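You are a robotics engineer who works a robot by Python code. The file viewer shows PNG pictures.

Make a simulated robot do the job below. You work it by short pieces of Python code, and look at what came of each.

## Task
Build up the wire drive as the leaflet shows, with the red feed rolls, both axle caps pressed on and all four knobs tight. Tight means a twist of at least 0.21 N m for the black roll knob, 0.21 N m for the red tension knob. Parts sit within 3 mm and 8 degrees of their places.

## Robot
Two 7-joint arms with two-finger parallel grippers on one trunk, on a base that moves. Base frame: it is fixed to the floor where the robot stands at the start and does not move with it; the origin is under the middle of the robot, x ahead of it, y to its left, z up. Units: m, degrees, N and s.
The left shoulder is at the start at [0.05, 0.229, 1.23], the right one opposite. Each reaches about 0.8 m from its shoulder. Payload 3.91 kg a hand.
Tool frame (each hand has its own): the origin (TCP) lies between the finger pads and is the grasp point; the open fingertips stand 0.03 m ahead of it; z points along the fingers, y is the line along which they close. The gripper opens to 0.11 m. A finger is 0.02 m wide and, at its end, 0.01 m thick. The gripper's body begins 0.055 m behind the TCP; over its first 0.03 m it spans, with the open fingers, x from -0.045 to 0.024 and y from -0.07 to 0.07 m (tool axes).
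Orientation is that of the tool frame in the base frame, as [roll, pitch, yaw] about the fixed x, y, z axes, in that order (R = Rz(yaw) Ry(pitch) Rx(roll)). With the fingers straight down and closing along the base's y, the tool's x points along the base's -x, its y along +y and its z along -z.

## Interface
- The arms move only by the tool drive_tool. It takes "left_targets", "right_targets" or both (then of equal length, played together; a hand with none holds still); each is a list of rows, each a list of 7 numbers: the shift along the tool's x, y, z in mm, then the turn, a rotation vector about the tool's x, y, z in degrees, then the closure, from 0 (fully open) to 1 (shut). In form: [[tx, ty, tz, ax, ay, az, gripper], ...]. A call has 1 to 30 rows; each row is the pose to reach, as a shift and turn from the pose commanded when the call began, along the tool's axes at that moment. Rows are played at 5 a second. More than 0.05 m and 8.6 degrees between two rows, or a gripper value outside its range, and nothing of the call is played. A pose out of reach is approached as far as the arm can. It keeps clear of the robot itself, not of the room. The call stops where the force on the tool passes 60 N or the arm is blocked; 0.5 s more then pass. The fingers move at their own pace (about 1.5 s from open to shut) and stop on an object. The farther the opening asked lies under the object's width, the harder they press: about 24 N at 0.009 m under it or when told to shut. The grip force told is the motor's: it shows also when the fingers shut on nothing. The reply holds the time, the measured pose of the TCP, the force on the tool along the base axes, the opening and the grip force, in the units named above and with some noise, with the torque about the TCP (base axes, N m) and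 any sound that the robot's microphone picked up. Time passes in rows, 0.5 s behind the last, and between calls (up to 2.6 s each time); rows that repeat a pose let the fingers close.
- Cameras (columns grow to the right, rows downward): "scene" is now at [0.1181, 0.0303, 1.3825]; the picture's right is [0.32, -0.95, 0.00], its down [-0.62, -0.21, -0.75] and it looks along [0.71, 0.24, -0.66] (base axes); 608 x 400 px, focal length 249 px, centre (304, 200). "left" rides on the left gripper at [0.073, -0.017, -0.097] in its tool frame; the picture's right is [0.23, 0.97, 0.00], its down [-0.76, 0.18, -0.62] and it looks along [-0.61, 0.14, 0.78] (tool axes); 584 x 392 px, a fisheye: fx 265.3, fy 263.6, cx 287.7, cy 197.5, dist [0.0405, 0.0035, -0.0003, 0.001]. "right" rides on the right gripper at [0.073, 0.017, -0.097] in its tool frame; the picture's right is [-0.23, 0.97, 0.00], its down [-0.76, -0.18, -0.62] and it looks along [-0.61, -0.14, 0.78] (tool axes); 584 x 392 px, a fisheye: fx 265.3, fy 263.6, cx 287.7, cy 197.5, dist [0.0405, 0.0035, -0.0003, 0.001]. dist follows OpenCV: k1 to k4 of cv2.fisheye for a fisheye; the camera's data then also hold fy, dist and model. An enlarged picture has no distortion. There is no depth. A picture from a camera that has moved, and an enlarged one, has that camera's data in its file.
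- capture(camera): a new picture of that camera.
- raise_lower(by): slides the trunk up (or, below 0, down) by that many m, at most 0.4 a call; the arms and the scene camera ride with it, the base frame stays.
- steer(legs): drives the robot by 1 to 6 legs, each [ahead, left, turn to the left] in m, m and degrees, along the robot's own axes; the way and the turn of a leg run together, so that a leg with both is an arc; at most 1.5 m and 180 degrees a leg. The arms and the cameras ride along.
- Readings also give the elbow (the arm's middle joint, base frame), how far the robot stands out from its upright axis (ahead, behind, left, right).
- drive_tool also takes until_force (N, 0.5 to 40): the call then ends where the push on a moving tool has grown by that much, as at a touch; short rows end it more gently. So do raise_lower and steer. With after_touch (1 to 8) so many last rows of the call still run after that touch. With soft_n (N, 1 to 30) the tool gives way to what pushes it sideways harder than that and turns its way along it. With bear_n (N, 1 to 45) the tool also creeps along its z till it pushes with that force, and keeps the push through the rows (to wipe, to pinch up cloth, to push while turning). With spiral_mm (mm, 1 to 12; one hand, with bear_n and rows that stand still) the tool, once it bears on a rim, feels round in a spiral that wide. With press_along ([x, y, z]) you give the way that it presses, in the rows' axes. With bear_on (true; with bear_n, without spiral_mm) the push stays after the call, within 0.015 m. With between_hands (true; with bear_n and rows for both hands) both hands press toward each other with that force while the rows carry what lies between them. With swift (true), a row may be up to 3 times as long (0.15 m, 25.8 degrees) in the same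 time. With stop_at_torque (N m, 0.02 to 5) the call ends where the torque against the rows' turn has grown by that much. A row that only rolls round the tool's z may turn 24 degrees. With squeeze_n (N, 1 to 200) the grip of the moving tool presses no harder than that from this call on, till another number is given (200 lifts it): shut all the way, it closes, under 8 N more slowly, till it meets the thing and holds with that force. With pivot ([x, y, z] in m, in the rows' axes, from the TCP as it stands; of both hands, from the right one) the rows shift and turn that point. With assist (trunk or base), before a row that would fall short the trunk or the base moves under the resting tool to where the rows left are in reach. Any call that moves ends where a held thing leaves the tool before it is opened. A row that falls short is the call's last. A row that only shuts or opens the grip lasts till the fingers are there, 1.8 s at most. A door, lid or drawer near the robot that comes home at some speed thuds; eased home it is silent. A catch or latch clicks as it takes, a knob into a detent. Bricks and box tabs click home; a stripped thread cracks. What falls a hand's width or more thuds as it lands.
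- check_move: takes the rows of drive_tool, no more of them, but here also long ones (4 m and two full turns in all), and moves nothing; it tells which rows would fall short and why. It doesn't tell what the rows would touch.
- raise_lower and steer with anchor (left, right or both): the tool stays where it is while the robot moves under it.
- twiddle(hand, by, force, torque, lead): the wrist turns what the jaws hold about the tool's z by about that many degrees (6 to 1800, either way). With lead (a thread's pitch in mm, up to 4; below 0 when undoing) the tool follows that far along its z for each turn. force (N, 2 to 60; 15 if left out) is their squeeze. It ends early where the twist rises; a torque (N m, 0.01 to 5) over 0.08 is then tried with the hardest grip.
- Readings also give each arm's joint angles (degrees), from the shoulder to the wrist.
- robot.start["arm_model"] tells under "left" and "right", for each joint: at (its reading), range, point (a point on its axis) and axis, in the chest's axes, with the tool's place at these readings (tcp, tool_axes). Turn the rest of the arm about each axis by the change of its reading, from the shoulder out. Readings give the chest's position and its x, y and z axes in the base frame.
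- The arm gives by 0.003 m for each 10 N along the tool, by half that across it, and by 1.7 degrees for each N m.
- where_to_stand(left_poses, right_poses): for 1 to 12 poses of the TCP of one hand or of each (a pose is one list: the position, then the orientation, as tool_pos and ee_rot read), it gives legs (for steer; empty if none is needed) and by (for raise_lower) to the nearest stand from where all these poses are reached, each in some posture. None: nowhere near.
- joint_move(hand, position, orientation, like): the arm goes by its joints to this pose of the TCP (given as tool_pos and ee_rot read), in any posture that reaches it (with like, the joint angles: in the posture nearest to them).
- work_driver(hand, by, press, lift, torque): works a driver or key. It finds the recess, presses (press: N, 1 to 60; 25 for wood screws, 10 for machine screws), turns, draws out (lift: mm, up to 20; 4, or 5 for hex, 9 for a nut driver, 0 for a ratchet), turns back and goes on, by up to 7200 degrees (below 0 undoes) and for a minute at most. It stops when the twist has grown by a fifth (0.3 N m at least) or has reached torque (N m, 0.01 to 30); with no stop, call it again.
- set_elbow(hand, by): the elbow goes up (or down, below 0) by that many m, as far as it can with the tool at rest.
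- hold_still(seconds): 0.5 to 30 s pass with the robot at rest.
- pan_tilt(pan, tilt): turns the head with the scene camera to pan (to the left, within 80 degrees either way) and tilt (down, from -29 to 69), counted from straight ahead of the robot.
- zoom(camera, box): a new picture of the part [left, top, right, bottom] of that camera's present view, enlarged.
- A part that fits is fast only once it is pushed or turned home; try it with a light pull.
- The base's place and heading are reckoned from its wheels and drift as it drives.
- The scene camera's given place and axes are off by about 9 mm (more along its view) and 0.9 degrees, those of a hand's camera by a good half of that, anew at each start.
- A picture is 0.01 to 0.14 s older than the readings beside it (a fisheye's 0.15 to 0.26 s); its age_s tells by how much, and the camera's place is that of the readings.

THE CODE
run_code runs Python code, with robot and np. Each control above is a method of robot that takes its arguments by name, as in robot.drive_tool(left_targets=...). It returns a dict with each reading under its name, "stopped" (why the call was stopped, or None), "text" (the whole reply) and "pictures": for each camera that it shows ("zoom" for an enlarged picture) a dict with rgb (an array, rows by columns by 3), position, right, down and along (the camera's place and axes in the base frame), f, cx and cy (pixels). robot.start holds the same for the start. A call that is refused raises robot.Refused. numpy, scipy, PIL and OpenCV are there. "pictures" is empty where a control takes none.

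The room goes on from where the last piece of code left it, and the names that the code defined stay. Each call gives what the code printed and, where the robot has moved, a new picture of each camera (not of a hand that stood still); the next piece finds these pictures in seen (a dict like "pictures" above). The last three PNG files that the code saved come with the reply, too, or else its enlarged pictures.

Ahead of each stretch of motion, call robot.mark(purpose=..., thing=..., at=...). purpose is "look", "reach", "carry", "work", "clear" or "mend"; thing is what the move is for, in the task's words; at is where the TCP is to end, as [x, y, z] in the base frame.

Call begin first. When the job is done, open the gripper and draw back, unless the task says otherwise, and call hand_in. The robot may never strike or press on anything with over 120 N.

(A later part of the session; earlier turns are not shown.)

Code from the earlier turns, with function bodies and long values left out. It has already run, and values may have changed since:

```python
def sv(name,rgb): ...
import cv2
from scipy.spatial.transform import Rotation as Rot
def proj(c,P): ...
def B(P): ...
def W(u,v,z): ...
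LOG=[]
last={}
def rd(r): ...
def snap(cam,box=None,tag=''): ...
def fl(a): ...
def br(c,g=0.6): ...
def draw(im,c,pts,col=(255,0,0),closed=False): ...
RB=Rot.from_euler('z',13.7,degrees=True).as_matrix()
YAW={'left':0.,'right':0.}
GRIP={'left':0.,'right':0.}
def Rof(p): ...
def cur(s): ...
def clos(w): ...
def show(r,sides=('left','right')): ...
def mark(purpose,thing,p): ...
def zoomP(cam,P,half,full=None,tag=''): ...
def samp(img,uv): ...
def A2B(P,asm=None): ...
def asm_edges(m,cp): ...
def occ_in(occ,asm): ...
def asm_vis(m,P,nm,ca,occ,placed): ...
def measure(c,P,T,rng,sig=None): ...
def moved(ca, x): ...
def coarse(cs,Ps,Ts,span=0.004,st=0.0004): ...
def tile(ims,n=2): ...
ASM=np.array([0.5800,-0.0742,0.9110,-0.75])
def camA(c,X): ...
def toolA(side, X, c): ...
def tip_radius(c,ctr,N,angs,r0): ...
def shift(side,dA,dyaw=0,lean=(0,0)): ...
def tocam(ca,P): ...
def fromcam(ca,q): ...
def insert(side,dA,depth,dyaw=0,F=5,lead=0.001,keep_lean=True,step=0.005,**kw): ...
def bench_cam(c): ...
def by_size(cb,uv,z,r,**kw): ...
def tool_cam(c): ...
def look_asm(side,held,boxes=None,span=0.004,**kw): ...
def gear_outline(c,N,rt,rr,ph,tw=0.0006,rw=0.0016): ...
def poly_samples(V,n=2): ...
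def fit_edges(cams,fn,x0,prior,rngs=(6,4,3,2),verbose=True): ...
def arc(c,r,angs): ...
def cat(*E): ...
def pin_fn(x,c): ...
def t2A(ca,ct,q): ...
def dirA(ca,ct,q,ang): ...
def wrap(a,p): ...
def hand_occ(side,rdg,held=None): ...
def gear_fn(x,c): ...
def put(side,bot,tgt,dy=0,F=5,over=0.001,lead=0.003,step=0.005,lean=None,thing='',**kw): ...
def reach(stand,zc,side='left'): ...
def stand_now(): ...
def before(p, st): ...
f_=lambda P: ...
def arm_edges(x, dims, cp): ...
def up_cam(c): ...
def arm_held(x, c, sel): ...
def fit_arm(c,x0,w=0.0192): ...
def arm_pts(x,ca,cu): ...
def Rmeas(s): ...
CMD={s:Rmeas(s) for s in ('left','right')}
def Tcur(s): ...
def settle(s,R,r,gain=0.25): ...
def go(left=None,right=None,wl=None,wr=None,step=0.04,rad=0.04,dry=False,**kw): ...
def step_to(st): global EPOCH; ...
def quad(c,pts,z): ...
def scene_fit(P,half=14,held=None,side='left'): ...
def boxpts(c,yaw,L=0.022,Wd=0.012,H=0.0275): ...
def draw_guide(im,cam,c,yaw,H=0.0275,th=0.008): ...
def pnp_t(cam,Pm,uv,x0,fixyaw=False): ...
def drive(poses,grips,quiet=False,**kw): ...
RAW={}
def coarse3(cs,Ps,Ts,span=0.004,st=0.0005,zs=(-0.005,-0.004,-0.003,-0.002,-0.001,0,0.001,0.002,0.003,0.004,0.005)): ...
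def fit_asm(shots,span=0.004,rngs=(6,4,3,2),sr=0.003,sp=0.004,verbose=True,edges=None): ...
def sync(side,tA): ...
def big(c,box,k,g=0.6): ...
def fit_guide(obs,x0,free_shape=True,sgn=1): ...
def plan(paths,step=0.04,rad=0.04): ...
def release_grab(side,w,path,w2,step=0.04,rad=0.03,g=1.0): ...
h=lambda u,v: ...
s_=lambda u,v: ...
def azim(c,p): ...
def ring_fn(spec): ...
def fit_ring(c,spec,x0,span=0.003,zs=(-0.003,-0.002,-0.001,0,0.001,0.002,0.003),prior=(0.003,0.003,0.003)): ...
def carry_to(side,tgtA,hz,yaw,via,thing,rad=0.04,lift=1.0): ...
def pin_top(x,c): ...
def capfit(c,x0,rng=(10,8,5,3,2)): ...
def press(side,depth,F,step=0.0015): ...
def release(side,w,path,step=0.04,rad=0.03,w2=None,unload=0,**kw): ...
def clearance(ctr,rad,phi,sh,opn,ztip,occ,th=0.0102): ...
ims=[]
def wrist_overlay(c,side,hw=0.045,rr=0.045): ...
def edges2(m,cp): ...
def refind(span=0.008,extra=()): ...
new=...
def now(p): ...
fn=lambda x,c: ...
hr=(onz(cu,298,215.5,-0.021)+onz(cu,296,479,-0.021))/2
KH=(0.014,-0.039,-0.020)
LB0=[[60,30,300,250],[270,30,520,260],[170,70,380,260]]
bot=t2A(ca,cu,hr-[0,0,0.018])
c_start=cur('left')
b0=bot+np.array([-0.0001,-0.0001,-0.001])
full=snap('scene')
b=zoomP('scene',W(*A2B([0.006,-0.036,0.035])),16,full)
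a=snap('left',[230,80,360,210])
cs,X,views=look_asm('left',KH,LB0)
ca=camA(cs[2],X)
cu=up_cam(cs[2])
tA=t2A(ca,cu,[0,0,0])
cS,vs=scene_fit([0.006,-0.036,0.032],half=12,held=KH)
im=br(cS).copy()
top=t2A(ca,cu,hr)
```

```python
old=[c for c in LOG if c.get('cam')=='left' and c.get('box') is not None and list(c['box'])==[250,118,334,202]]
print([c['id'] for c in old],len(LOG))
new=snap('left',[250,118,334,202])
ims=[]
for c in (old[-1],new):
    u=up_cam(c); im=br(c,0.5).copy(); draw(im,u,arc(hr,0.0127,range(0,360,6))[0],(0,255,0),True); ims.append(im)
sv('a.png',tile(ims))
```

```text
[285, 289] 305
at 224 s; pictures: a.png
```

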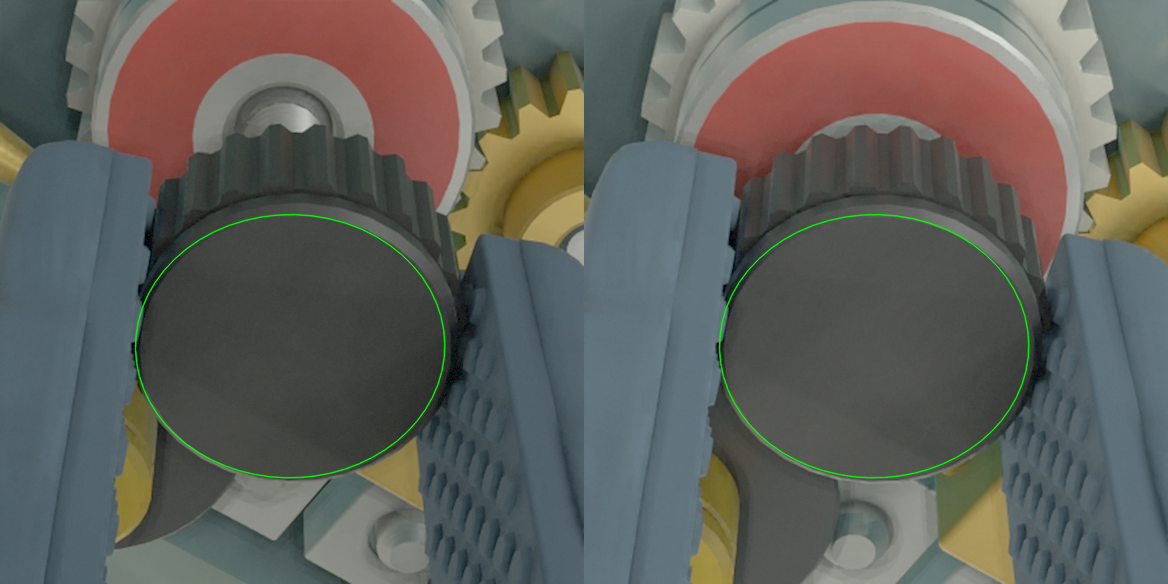

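```python
sync('left',tA)
def twid(side,by,thing,lead=1.25,force=15,torque=0.27):
    p=cur(side).copy(); p[2]-=lead*1e-3*by/360; mark("work",thing,p)
    r=rd(robot.twiddle(hand=side,by=by,force=force,torque=torque,lead=lead))
    CMD[side]=Rmeas(side); YAW[side]=cur(side)[3]; GRIP[side]=clos(float(r[side+'_grip_width'])); RAW[side]=B(last[side+'_tool_pos'])
    show(r,[side]); return r
t0=tA.copy()
r=twid('left',360,'black roll knob')
cs,X,views=look_asm('left',KH,LB0)
ca=camA(cs[2],X); cu=up_cam(cs[2]); tA=t2A(ca,cu,[0,0,0]); print('tool',tA,'was',t0)
new=snap('left',[250,118,334,202]); u=up_cam(new); im=br(new,0.5).copy(); draw(im,u,arc(hr,0.0127,range(0,360,6))[0],(0,255,0),True)
cS,vs=scene_fit([0.006,-0.036,0.032],half=12,held=KH)
sv('a.png',tile([im,br(cS,0.5)]))
```

```text
t 241.1 stopped None base [0.1149, 0.3099, -38.6] chest 1.186
  left [  0.5776  -0.1105   0.9759 199.4997   0.1944  -0.2494] F [-0.0947 -0.3886  0.6   ] T [0.03, 0.0, 0.01] w 0.0418 0.0 q [75, 16, -69, 72, 71, -101, -56] elb [0.63 0.18 1.12]
  >> fingers rolled: 360.0
  >> strokes: 3
plate fit left [-0.67  0.61  1.55] [ 0.02 -0.15  0.04] sd [0.16 0.1  0.08] good 316 of 321
tool [ 0.0059 -0.0361  0.0653] was [ 0.0072 -0.0353  0.0661]
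plate fit scene [-2.65  0.63 -0.91] [-0.17 -0.39  0.11] sd [0.74 0.55 0.74] good 199 of 223
at 241 s; pictures: scene, left, a.png
```

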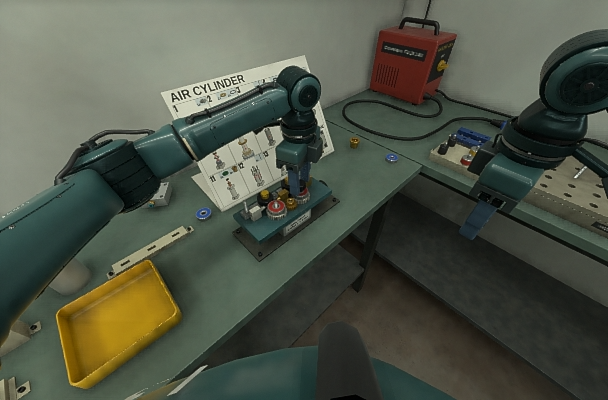

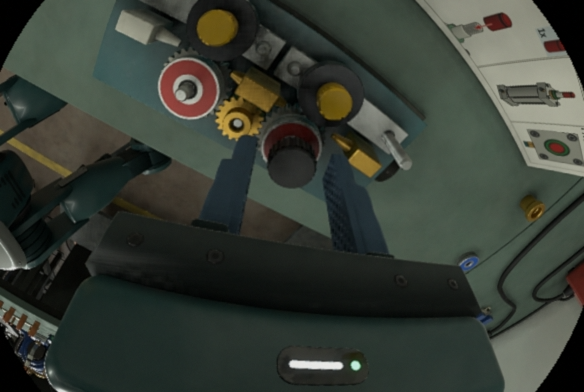

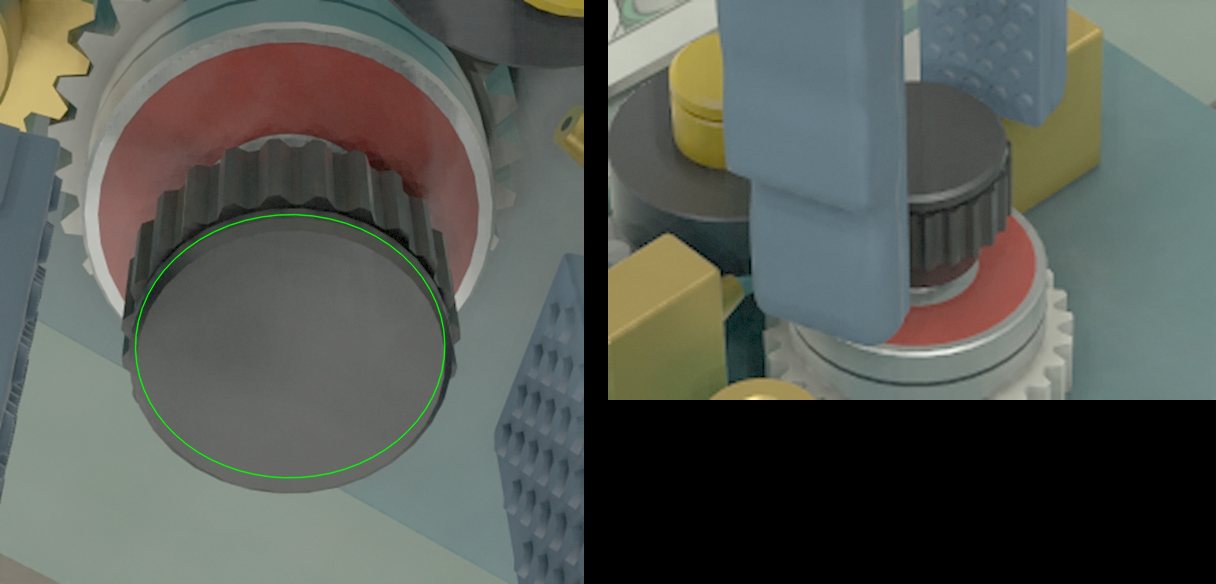

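```python
YAW['left']=-160.5; print(cur('left')); sync('left',tA); print(cur('left'))
print(r['text'])
caN=camA(new,X)
ims=[]
for c,g in ((caN,0.5),(cS,0.5)):
    for z in (0.0435,0.045):
        im=br(c,g).copy()
        draw(im,c,arc([0.006,-0.036,z],0.0127,range(0,360,6))[0],(0,255,0),True); draw(im,c,arc([0.006,-0.036,z-0.018],0.01,range(0,360,6))[0],(255,0,255),True)
        draw(im,c,arc([0.006,-0.036,0.022],0.019,range(0,360,6))[0],(255,255,0),True)
        ims.append(im)
sv('a.png',tile(ims))
```

```text
[   0.5776   -0.1105    0.9759 -160.5003    0.1944   -0.2494]
[   0.5772   -0.1099    0.9773 -160.5003    0.1944   -0.2494]
clock: 241.1
left_tool_pos: [0.5873, 0.0294, 0.9759]
left_ee_rot: [179.7, -0.1, 33.2]
left_wrist_force: [0.0, -0.4, 0.6]
left_mean force: [-0.13, 0.26, 0.18]
left_torque: [0.03, 0.0, 0.01]
left_grip_width: 0.0418
left_finger_force: 0.0
left_joint angles: [75.1, 15.9, -68.9, 71.9, 70.6, -101.0, -56.5]
left_elbow: [0.5692, 0.3251, 1.1173]
right_tool_pos: [0.289, -0.1078, 1.0604]
right_ee_rot: [-179.9, -0.1, -169.2]
right_wrist_force: [0.1, 0.7, 0.1]
right_mean force: [0.04, -0.05, 0.03]
right_torque: [-0.01, -0.02, 0.02]
right_grip_width: 0.0436
right_finger_force: 0.1
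right_joint angles: [88.8, 54.3, -76.4, 116.7, 95.1, -101.7, 13.3]
right_elbow: [0.0127, -0.208, 1.1875]
trunk travel left (down, up): [-0.407, 0.096]
robot x, y, heading: [0.1149, 0.3099, -38.6]
stands out: [0.605, 0.295, 0.368, 0.534]
chest position: [0.1139, 0.3117, 1.186]
chest axes: [[0.7795, -0.6264, 0.0], [0.6264, 0.7795, 0.0], [0.0, 0.0, 1.0]]
head pan, tilt: [7.9, 45.0]
fingers rolled: 360.0
strokes: 3
at 241 s; pictures: a.png
```

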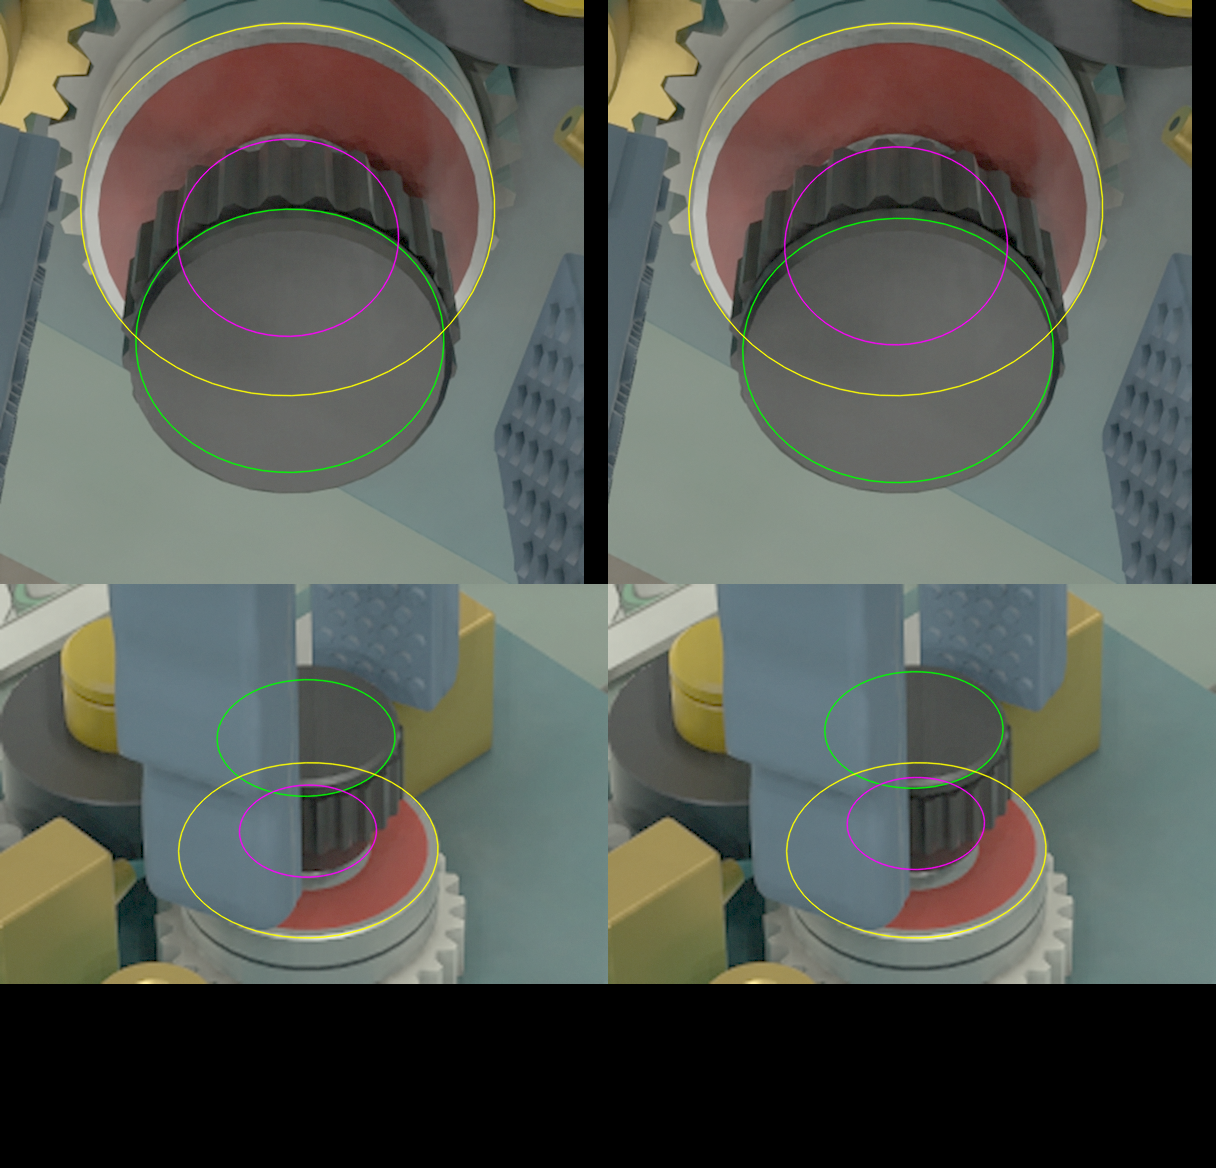

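```python
def angs_to(total,mx=24.0):
    n=int(np.ceil(abs(total)/mx-1e-6))+1
    if n<=2: return np.array([total/2,total])
    w=np.ones(n); w[0]=w[-1]=0.5; return np.cumsum(w)/w.sum()*total
def after_roll(side,r,yaw_want,dB):
    keep=last[side+'_tool_pos'].copy(); rd(r); RAW[side]=B(last[side+'_tool_pos']); CMD[side]=Rmeas(side); YAW[side]=yaw_want
    if r['stopped'] is None: CMD[side]=Rof([0,0,0,yaw_want,0,0])
    else: YAW[side]=yaw_want-(last[side+'_joint angles'][6]-J7[side])*0
    last[side+'_tool_pos']=keep+RB@np.array(dB)
J7={}
def back(side,to_yaw,w,dA=(0,0,0),first=True):
    c0=cur(side); t,R=Tcur(side); dB=Rot.from_euler('z',ASM[3],degrees=True).apply(dA); s=R.T@(RB@dB)*1000
    A=angs_to(c0[3]-to_yaw); rows=([[0,0,0,0,0,0,clos(w)]] if first else [])
    if np.any(dA): rows.append(fl(np.r_[s,0,0,np.sign(A[0])*6,clos(w)]))
    rows+=[fl(np.r_[s,0,0,a,clos(w)]) for a in A]
    keep=last[side+'_tool_pos'].copy(); r=rd(robot.drive_tool(**{side+'_targets':rows})); RAW[side]=B(last[side+'_tool_pos'])
    assert r['stopped'] is None,r['text']
    CMD[side]=Rof([0,0,0,to_yaw,*c0[4:]*0]); YAW[side]=to_yaw; GRIP[side]=clos(w); last[side+'_tool_pos']=keep+RB@dB; show(r,[side]); return r
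def fwd(side,by,lead,torque,squeeze,mx=24.0,shut=True):
    c0=cur(side); j0=last[side+'_joint angles'][6]; A=angs_to(by,mx)
    rows=([[0,0,0,0,0,0,1.0]] if shut else [])+[fl([0,0,lead*a/360,0,0,a,1.0]) for a in A]
    keep=last[side+'_tool_pos'].copy(); r=rd(robot.drive_tool(**{side+'_targets':rows},stop_at_torque=torque,squeeze_n=squeeze)); RAW[side]=B(last[side+'_tool_pos'])
    GRIP[side]=1.0; CMD[side]=Rmeas(side); YAW[side]=c0[3]-(j0-last[side+'_joint angles'][6]); y=cur(side)[3]
    if r['stopped'] is None: y=c0[3]-by
    CMD[side]=Rof([0,0,0,y,0,0]); YAW[side]=y; last[side+'_tool_pos']=keep-np.array([0,0,lead*1e-3*(c0[3]-y)/360]); show(r,[side]); print('  turned',round(c0[3]-y,1),'raw',RAW[side]); return r
p=cur('left'); mark("work","black roll knob",p-np.array([0,0,0.002,0,0,0]))
r=back('left',55,0.034,dA=(-0.0005,-0.0003,0.002),first=False)
r=fwd('left',310,1.25,0.12,12)
cS,vs=scene_fit([0.006,-0.036,0.032],half=12,held=KH); new=snap('left',[250,118,334,202]); u=up_cam(new); im=br(new,0.5).copy(); draw(im,u,arc(hr,0.0127,range(0,360,6))[0],(0,255,0),True)
im2=br(cS,0.5).copy(); draw(im2,cS,arc([0.006,-0.036,0.045],0.0127,range(0,360,6))[0],(0,255,0),True)
sv('a.png',tile([im,im2]))
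```

```text
t 243.8 stopped None base [0.1149, 0.3099, -38.6] chest 1.1887
  left [ 0.5767 -0.1102  0.9793 55.     -0.      0.    ] F [-0.3625 -0.2204 -0.1   ] T [-0.02, 0.02, 0.0] w 0.0337 0.1 q [71, 14, -61, 72, 64, -105, 157] elb [0.62 0.18 1.1 ]
  >> left joints allow a turn about the tool's z of: [330.0, -20.0]
t 247.6 stopped None base [0.1149, 0.3099, -38.6] chest 1.1851
  left [   0.5767   -0.1102    0.9782 -255.       -0.        0.    ] F [ 2.9408 -1.0257  0.    ] T [-0.01, 0.07, 0.02] w 0.0265 11.0 q [83, 18, -82, 72, 81, -93, -149] elb [0.64 0.18 1.15]
  >> left joints allow a turn about the tool's z of: [20.0, -330.0]
  turned 310.0 raw [ 0.5777 -0.1106  0.9772]
plate fit scene [-2.67  0.99 -1.46] [-0.22 -0.41  0.1 ] sd [0.67 0.56 0.72] good 206 of 232
at 248 s; pictures: scene, left, a.png
```

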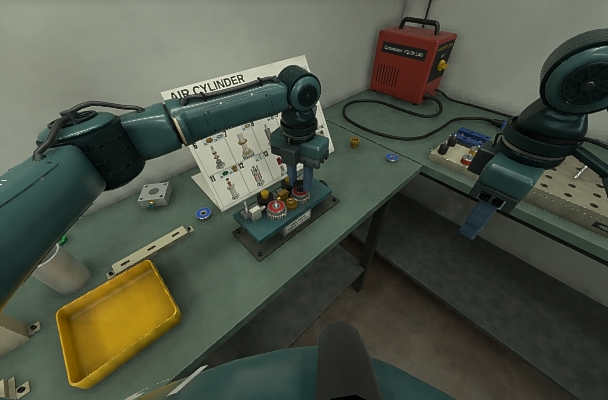

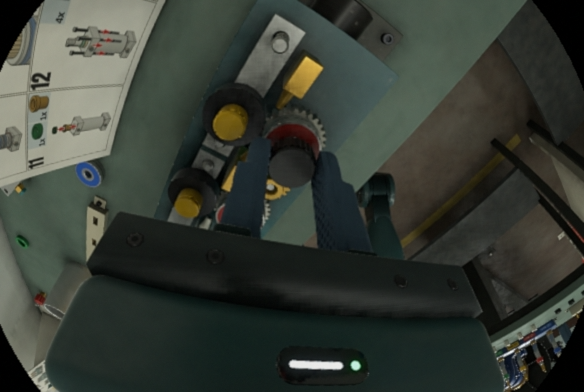

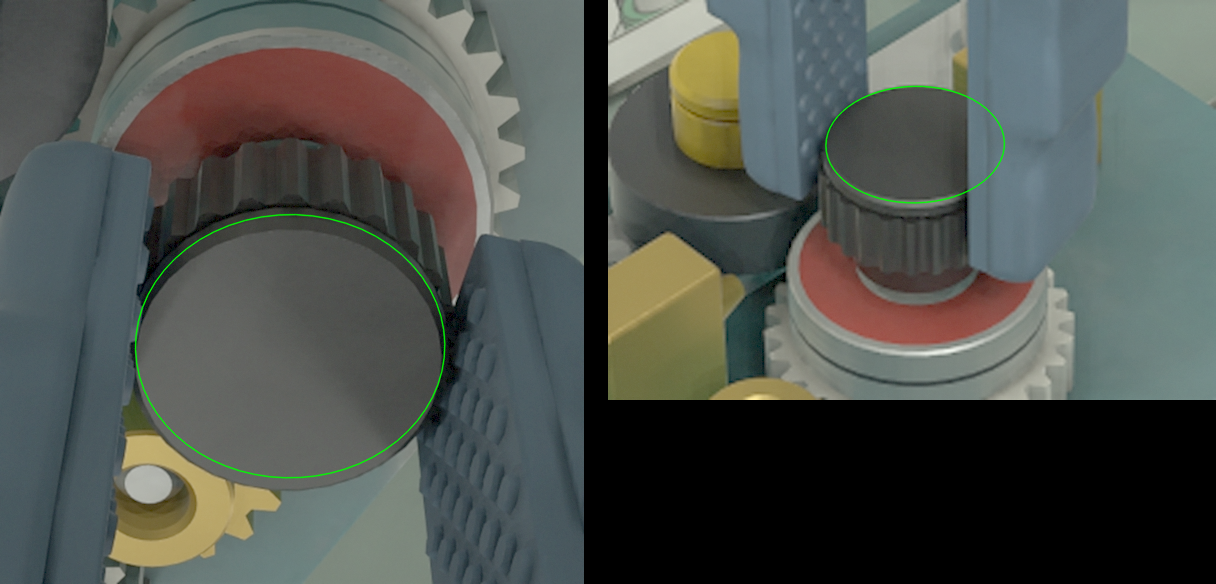

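```python
def peek(side,P,z,rr=0.0127,held=None):
    global cS,new
    cS,vs=scene_fit([P[0],P[1],z-0.012],half=12,held=held,side=side); new=snap(side,[250,118,334,202]); u=up_cam(new); im=br(new,0.5).copy(); draw(im,u,arc(hr,rr,range(0,360,6))[0],(0,255,0),True)
    im2=br(cS,0.5).copy(); draw(im2,cS,arc([P[0],P[1],z],rr,range(0,360,6))[0],(0,255,0),True); sv('a.png',tile([im,im2]))
for k in range(2):
    r=back('left',55,0.034,dA=(0.0003,0,0.0005) if k==0 else (0,0,0))
    r=fwd('left',310,1.25,0.12,12)
    if r['stopped']: break
peek('left',(0.006,-0.036),0.043,held=KH)
```

```text
t 251.7 stopped None base [0.1149, 0.3099, -38.6] chest 1.1843
  left [ 0.577  -0.1102  0.9787 55.     -0.      0.    ] F [ 0.0686  0.7038 -0.5   ] T [-0.03, 0.02, 0.0] w 0.0337 0.0 q [72, 14, -62, 71, 64, -105, 157] elb [0.62 0.18 1.1 ]
  >> left joints allow a turn about the tool's z of: [330.0, -20.0]
t 255.5 stopped None base [0.1149, 0.3099, -38.6] chest 1.1885
  left [   0.577    -0.1102    0.9776 -255.       -0.        0.    ] F [ 2.2418 -1.7816  1.3   ] T [-0.05, -0.03, 0.03] w 0.0271 11.8 q [82, 18, -81, 72, 80, -94, -149] elb [0.64 0.19 1.15]
  >> left joints allow a turn about the tool's z of: [20.0, -330.0]
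  turned 310.0 raw [ 0.5764 -0.1106  0.978 ]
t 259.2 stopped None base [0.1149, 0.3099, -38.6] chest 1.1837
  left [ 0.577  -0.1102  0.9776 55.     -0.      0.    ] F [-0.8246 -0.0048  0.5   ] T [0.01, 0.01, 0.04] w 0.034 0.1 q [72, 14, -63, 72, 65, -105, 158] elb [0.62 0.18 1.1 ]
  >> left joints allow a turn about the tool's z of: [330.0, -20.0]
t 263.3 stopped None base [0.1149, 0.3099, -38.6] chest 1.1844
  left [   0.577    -0.1102    0.9765 -255.       -0.        0.    ] F [-0.2678  0.1682  0.4   ] T [0.04, 0.0, 0.04] w 0.0261 10.8 q [83, 18, -81, 72, 81, -94, -149] elb [0.64 0.18 1.15]
  >> left joints allow a turn about the tool's z of: [20.0, -330.0]
  turned 310.0 raw [ 0.5773 -0.1093  0.9751]
plate fit scene [-2.18  0.94 -0.93] [-0.19 -0.35  0.08] sd [0.7  0.56 0.74] good 203 of 229
at 263 s; pictures: scene, a.png
```

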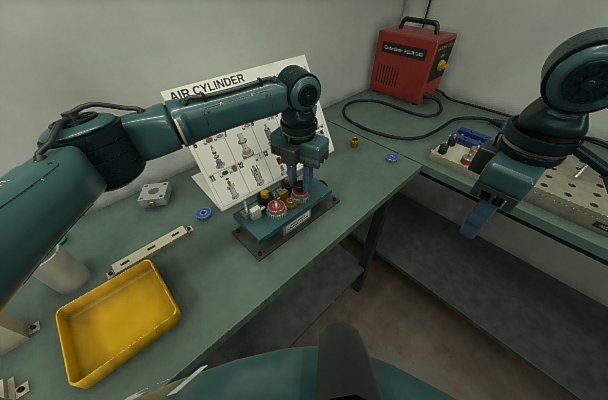

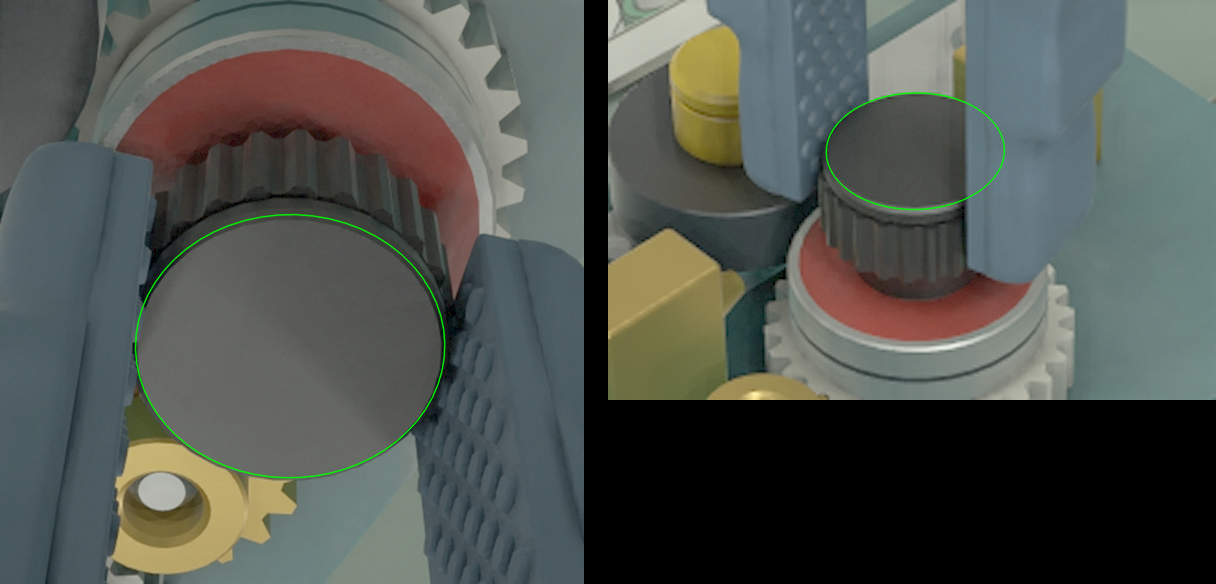

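```python
r=back('left',55,0.034)
r=fwd('left',310,1.25,0.10,12,mx=15)
print(r['text'])
peek('left',(0.006,-0.036),0.042,held=KH)
```

```text
t 267.0 stopped None base [0.1149, 0.3099, -38.6] chest 1.1872
  left [ 0.577  -0.1102  0.9765 55.     -0.      0.    ] F [0.0474 0.1943 0.3   ] T [0.02, -0.01, 0.03] w 0.0346 0.1 q [71, 14, -62, 71, 64, -105, 158] elb [0.62 0.18 1.1 ]
  >> left joints allow a turn about the tool's z of: [330.0, -20.0]
t 270.6 stopped stopped in row 11 (left hand): the torque grew by the amount asked; the commanded pose is now the measured one base [0.115, 0.3099, -38.6] chest 1.1855
  left [  0.577   -0.1102   0.9761 -65.2     -0.       0.    ] F [-0.3886  0.0947 -0.2   ] T [-0.01, 0.01, -0.09] w 0.0273 11.7 q [77, 17, -72, 72, 73, -99, 39] elb [0.63 0.19 1.12]
  >> left joints allow a turn about the tool's z of: [210.0, -140.0]
  >> stopped in row 11 (left hand): the torque grew by the amount asked; the commanded pose is now the measured one
  turned 120.2 raw [ 0.5766 -0.1092  0.9761]
clock: 270.6
left_tool_pos: [0.586, 0.0305, 0.9761]
left_ee_rot: [-179.8, 0.0, 128.5]
left_wrist_force: [-0.4, 0.0, -0.2]
left_torque: [-0.01, 0.01, -0.09]
left_grip_width: 0.0273
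left_finger_force: 11.7
left_joint angles: [76.7, 16.6, -71.7, 72.0, 73.4, -99.2, 39.3]
left_elbow: [0.5708, 0.3301, 1.1205]
right_tool_pos: [0.2889, -0.1079, 1.0605]
right_ee_rot: [-179.9, -0.1, -169.2]
right_wrist_force: [-0.3, -0.1, -0.2]
right_torque: [0.0, 0.01, 0.03]
right_grip_width: 0.0436
right_finger_force: 0.1
right_joint angles: [88.9, 54.3, -76.4, 116.7, 95.2, -101.8, 13.3]
right_elbow: [0.0142, -0.2087, 1.186]
left joints allow a turn about the tool's z of: [210.0, -140.0]
trunk travel left (down, up): [-0.406, 0.097]
robot x, y, heading: [0.115, 0.3099, -38.6]
stands out: [0.591, 0.295, 0.37, 0.534]
chest position: [0.1144, 0.3118, 1.1855]
chest axes: [[0.7795, -0.6264, 0.0001], [0.6264, 0.7795, 0.0001], [-0.0001, 0.0, 1.0]]
head pan, tilt: [7.9, 45.0]
stopped in row 11 (left hand): the torque grew by the amount asked; the commanded pose is now the measured one
plate fit scene [-2.36  0.73 -0.92] [-0.18 -0.36  0.1 ] sd [0.66 0.5  0.73] good 223 of 247
at 271 s; pictures: scene, left, a.png
```

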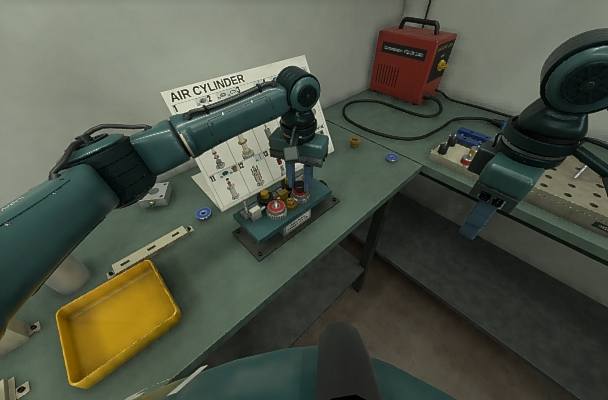

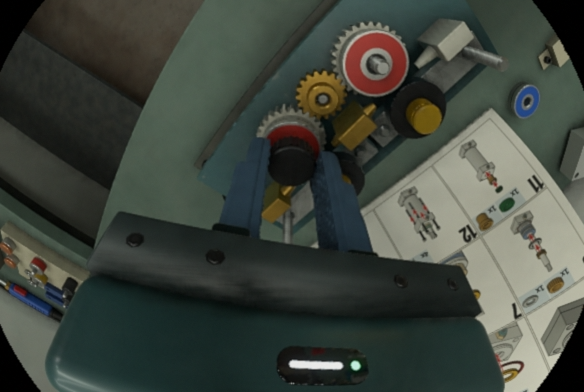

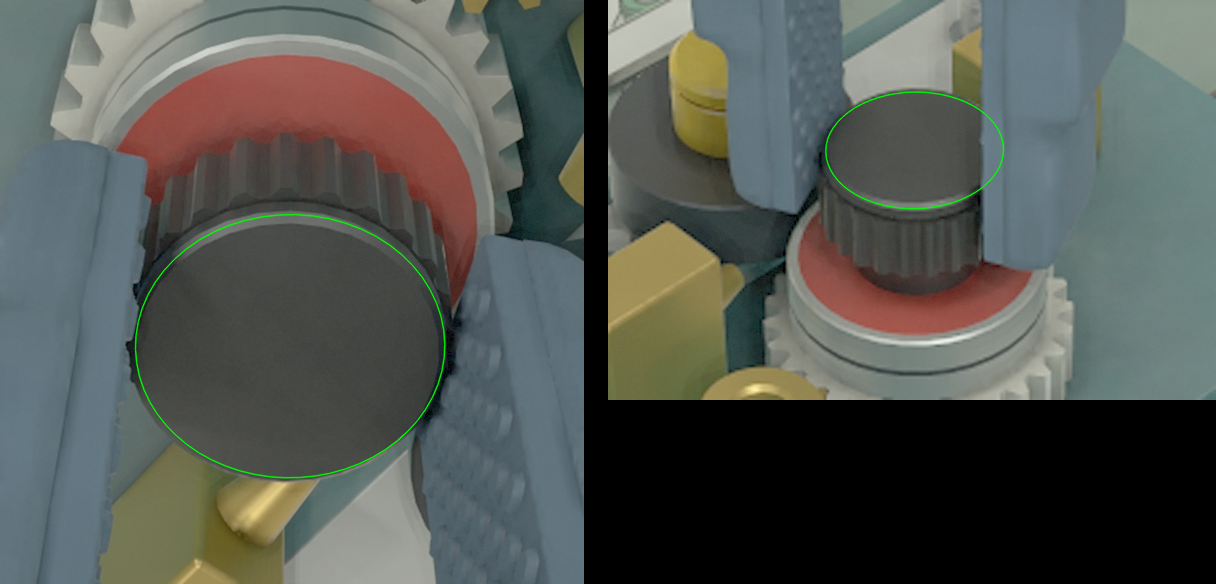

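```python
r=fwd('left',60,1.25,0.30,200,mx=3)
print([l for l in r['text'].split('\n') if 'left_' in l or 'sound' in l])
for k in range(4): print(robot.capture(camera='scene').get('left_torque'))
```

```text
t 275.2 stopped None base [0.1149, 0.3099, -38.6] chest 1.184
  left [   0.577    -0.1102    0.9759 -125.2      -0.        0.    ] F [ 1.1161 -0.0662  0.2   ] T [0.01, -0.03, 0.2] w 0.0268 23.2 q [79, 17, -76, 72, 77, -97, -20] elb [0.64 0.18 1.13]
  >> left joints allow a turn about the tool's z of: [150.0, -200.0]
  turned 60.0 raw [ 0.577  -0.1101  0.9753]
['left_tool_pos: [0.5867, 0.0297, 0.9753]', 'left_ee_rot: [-179.8, 0.0, 69.1]', 'left_wrist_force: [1.1, 0.2, 0.2]', 'left_torque: [0.01, -0.03, 0.2]', 'left_grip_width: 0.0268', 'left_finger_force: 23.2', 'left_joint angles: [79.3, 17.1, -75.7, 71.7, 76.8, -97.2, -19.6]', 'left_elbow: [0.5766, 0.3288, 1.1334]']
None
None
None
None
at 275 s; pictures: scene, left
```

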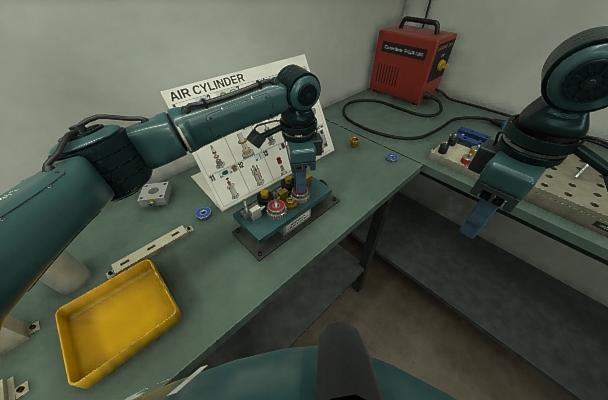

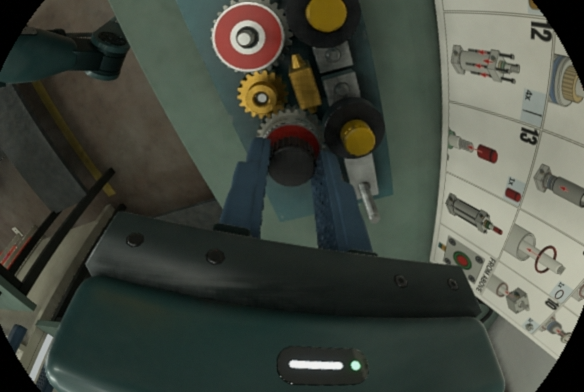

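```python
p0=snap('left',[250,118,334,202])
r=fwd('left',37,1.25,0.16,200,mx=4,shut=False)
p1=snap('left',[250,118,334,202])
sv('a.png',tile([br(p0,0.45),br(p1,0.45)]))
```

```text
t 278.1 stopped None base [0.1149, 0.3099, -38.6] chest 1.184
  left [   0.577    -0.1102    0.9758 -162.2      -0.        0.    ] F [ 2.5807 -1.6584 -0.3   ] T [-0.01, -0.07, 0.19] w 0.0268 23.4 q [80, 18, -77, 72, 78, -96, -56] elb [0.64 0.19 1.13]
  >> left joints allow a turn about the tool's z of: [110.0, -240.0]
  turned 37.0 raw [ 0.5769 -0.1104  0.9751]
at 278 s; pictures: scene, left, a.png
```

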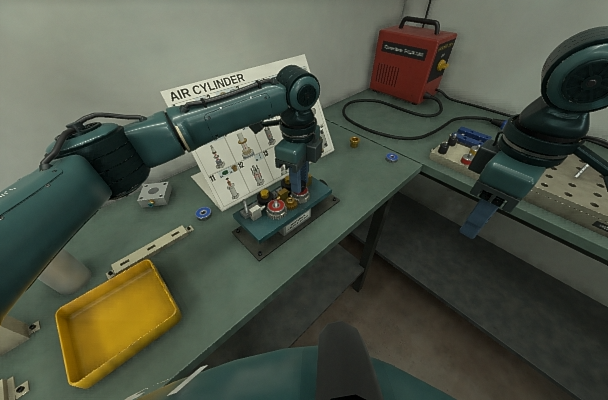

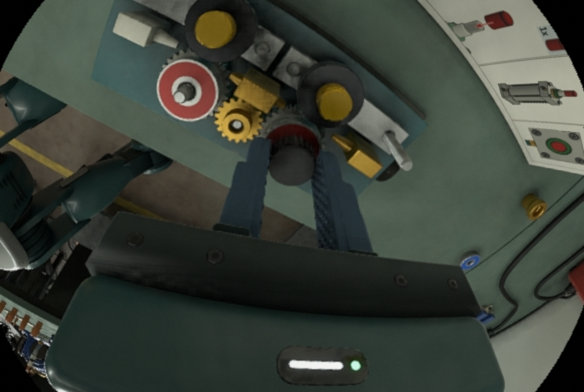

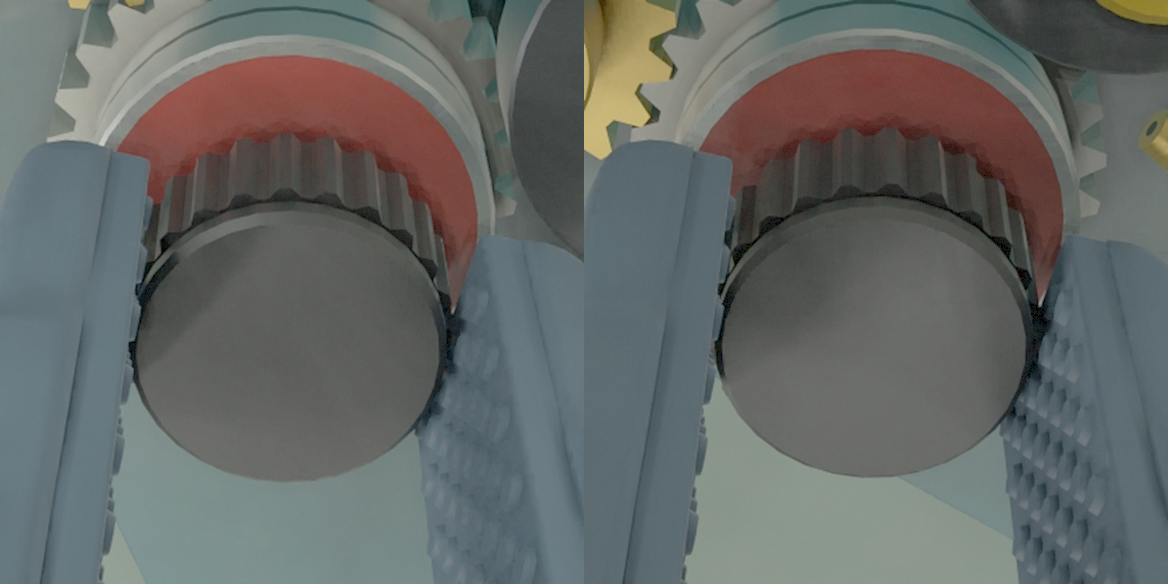

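```python
def unwrap_knob(c,ctr,rr=0.0138,zs=(-0.013,-0.001),a0=-70,a1=70):
    u=up_cam(c); 
    toward=np.degrees(np.arctan2(*(u['position']-ctr)[[1,0]]))
    a=np.radians(toward+np.arange(a0,a1,0.25)); z=np.linspace(zs[1]+0.003,zs[0]-0.003,110)
    P=np.stack([ctr[0]+rr*np.cos(a)[None,:]+0*z[:,None],ctr[1]+rr*np.sin(a)[None,:]+0*z[:,None],ctr[2]+z[:,None]+0*a[None,:]],-1)
    I=samp(c['rgb'].astype(np.float32),proj(u,P.reshape(-1,3))).reshape(len(z),len(a),3); return I
L=[c for c in LOG if c.get('cam')=='left' and c.get('box') is not None and list(c['box'])==[250,118,334,202]]
ims=[]
for c in L[-5:]:
    I=unwrap_knob(c,hr+[0,0,0.0003]); im=np.clip(255*(I/90.)**0.7,0,255).astype(np.uint8); ims.append(cv2.resize(im,None,fx=2,fy=1.5))
    g=I.mean(2)[35:70].mean(0); g=np.abs(np.gradient(g)); a=np.arange(-70,70,0.25); m=np.abs(a)<45
    g2=I.mean(2)[35:70].mean(0); g2=g2-cv2.GaussianBlur(g2[None],(0,0),40)[0]
    print(c['id'],np.round(c['rd']['left_joint angles'][6],1),[(n,round(float(abs(np.sum(g2[m]*np.exp(1j*n*np.radians(a[m]))))),0),round(float(np.degrees(np.angle(np.sum(g2[m]*np.exp(1j*n*np.radians(a[m])))))/n),1)) for n in (18,20,22,24)])
sv('a.png',np.vstack(ims))
rr_=robot.zoom(camera='left',box=[250,118,334,202]); print(rr_.keys()); print(rr_['text'])
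```

```text
316 -149.0 [(18, 90.0, -9.0), (20, 258.0, 0.3), (22, 563.0, -0.5), (24, 514.0, -1.3)]
320 -149.2 [(18, 146.0, 4.4), (20, 154.0, -3.2), (22, 531.0, -4.1), (24, 540.0, -4.1)]
324 39.3 [(18, 234.0, -6.4), (20, 143.0, 0.4), (22, 591.0, 1.9), (24, 621.0, 1.9)]
325 -19.6 [(18, 271.0, -8.1), (20, 119.0, 0.8), (22, 653.0, 1.5), (24, 644.0, 1.3)]
326 -56.2 [(18, 85.0, 0.5), (20, 134.0, -6.2), (22, 464.0, -6.7), (24, 530.0, -6.6)]
dict_keys(['stopped', 'text', '6.67 times; it has an f, cx and cy of its own', 'pictures'])
6.67 times; it has an f, cx and cy of its own
at 278 s; pictures: a.png
```

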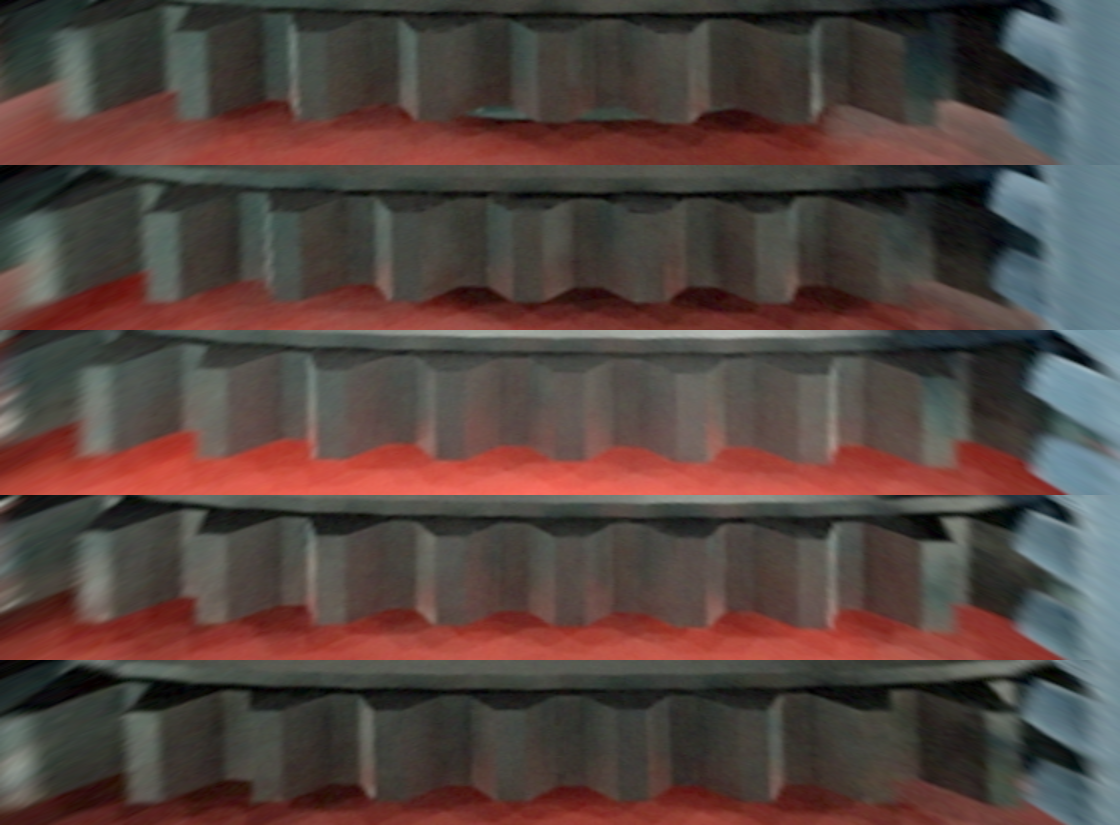

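```python
y0=cur('left')[3]; j0=last['left_joint angles'][6]
r=twid('left',30,'black roll knob',lead=1.25,force=24,torque=0.27)
YAW['left']=y0-(j0-last['left_joint angles'][6]); YAW['left']=cur('left')[3]
print(r['text']); print(cur('left'))
p2=snap('left',[250,118,334,202])
ims=[]
for c in (p1,p2):
    I=unwrap_knob(c,hr+[0,0,0.0003]); im=np.clip(255*(I/90.)**0.7,0,255).astype(np.uint8); ims.append(cv2.resize(im,None,fx=2,fy=1.5))
sv('a.png',np.vstack(ims)); sv('b.png',tile([br(p1,0.45),br(p2,0.45)]))
```

```text
t 289.4 stopped the twist at the wrist rose to the torque asked for base [0.1149, 0.3099, -38.6] chest 1.184
  left [   0.5769   -0.1087    0.9749 -183.199    -0.4161   -0.2772] F [ 0.8768 -0.6255 -1.6   ] T [0.0, -0.01, 0.02] w 0.042 0.1 q [80, 17, -77, 72, 78, -96, -78] elb [0.64 0.19 1.13]
  >> fingers rolled: 16.0
  >> strokes: 2
  >> stopped: the twist at the wrist rose to the torque asked for
clock: 289.4
left_tool_pos: [0.5862, 0.031, 0.9749]
left_ee_rot: [179.7, 0.4, 10.5]
left_wrist_force: [1.0, -0.4, -1.6]
left_mean force: [-0.01, 0.07, 0.01]
left_torque: [0.0, -0.01, 0.02]
left_grip_width: 0.042
left_finger_force: 0.1
left_joint angles: [79.9, 17.4, -76.8, 71.8, 77.9, -96.2, -78.1]
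left_elbow: [0.5752, 0.3315, 1.1327]
right_tool_pos: [0.289, -0.1078, 1.0604]
right_ee_rot: [-179.9, -0.1, -169.2]
right_wrist_force: [0.2, 0.5, -0.1]
right_mean force: [-0.2, -0.3, 0.03]
right_torque: [-0.03, 0.01, 0.03]
right_grip_width: 0.0436
right_finger_force: 0.0
right_joint angles: [89.1, 54.2, -76.3, 116.6, 95.4, -102.0, 13.3]
right_elbow: [0.0126, -0.2068, 1.1867]
trunk travel left (down, up): [-0.404, 0.099]
robot x, y, heading: [0.1149, 0.3099, -38.6]
stands out: [0.603, 0.295, 0.372, 0.534]
chest position: [0.1143, 0.3118, 1.184]
chest axes: [[0.7795, -0.6264, 0.0], [0.6264, 0.7795, 0.0], [0.0, 0.0, 1.0]]
head pan, tilt: [7.9, 45.0]
fingers rolled: 16.0
strokes: 2
stopped: the twist at the wrist rose to the torque asked for
[   0.5769   -0.1087    0.9749 -183.199    -0.4161   -0.2772]
at 289 s; pictures: scene, left, a.png, b.png
```

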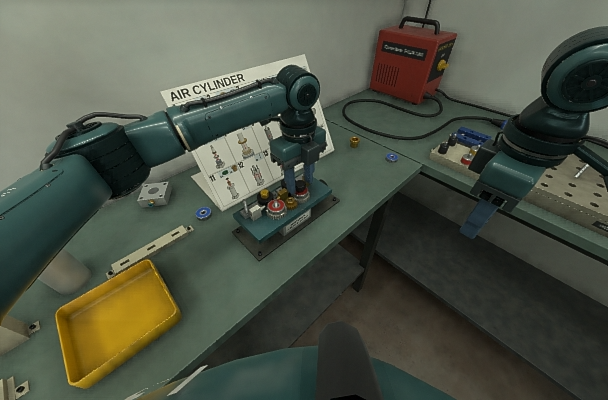

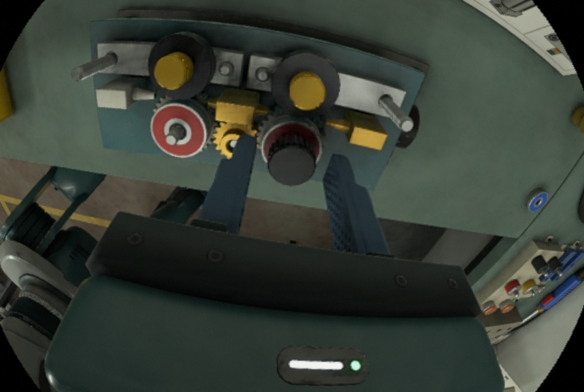

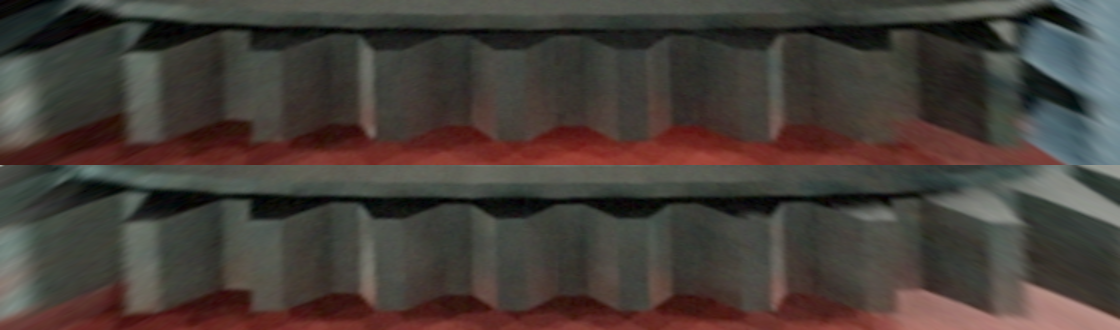

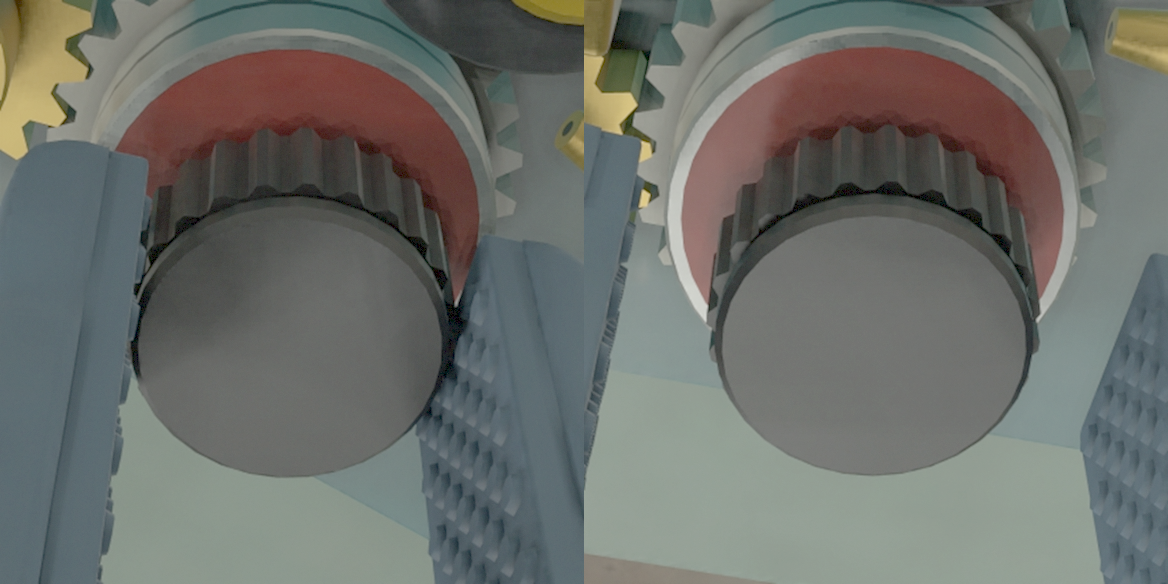

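```python
y0=cur('left')[3]; j0=last['left_joint angles'][6]
r=twid('left',45,'black roll knob',lead=1.25,force=24,torque=0.33)
YAW['left']=y0-(j0-last['left_joint angles'][6]); YAW['left']=cur('left')[3]
print(cur('left'))
p3=snap('left',[250,118,334,202])
ims=[]
for c in (p2,p3):
    I=unwrap_knob(c,hr+[0,0,0.0003]); im=np.clip(255*(I/90.)**0.7,0,255).astype(np.uint8); ims.append(cv2.resize(im,None,fx=2,fy=1.5))
sv('a.png',np.vstack(ims))
```

```text
t 299.9 stopped the twist at the wrist rose to the torque asked for base [0.1149, 0.3099, -38.6] chest 1.184
  left [   0.5771   -0.1088    0.9749 -192.7992   -0.359    -0.2261] F [0.3388 0.1233 0.7   ] T [-0.05, 0.02, 0.05] w 0.0409 0.1 q [80, 17, -77, 72, 78, -96, -88] elb [0.64 0.18 1.14]
  >> fingers rolled: 1.0
  >> strokes: 2
  >> stopped: the twist at the wrist rose to the torque asked for
[   0.5771   -0.1088    0.9749 -192.7992   -0.359    -0.2261]
at 300 s; pictures: scene, left, a.png
```

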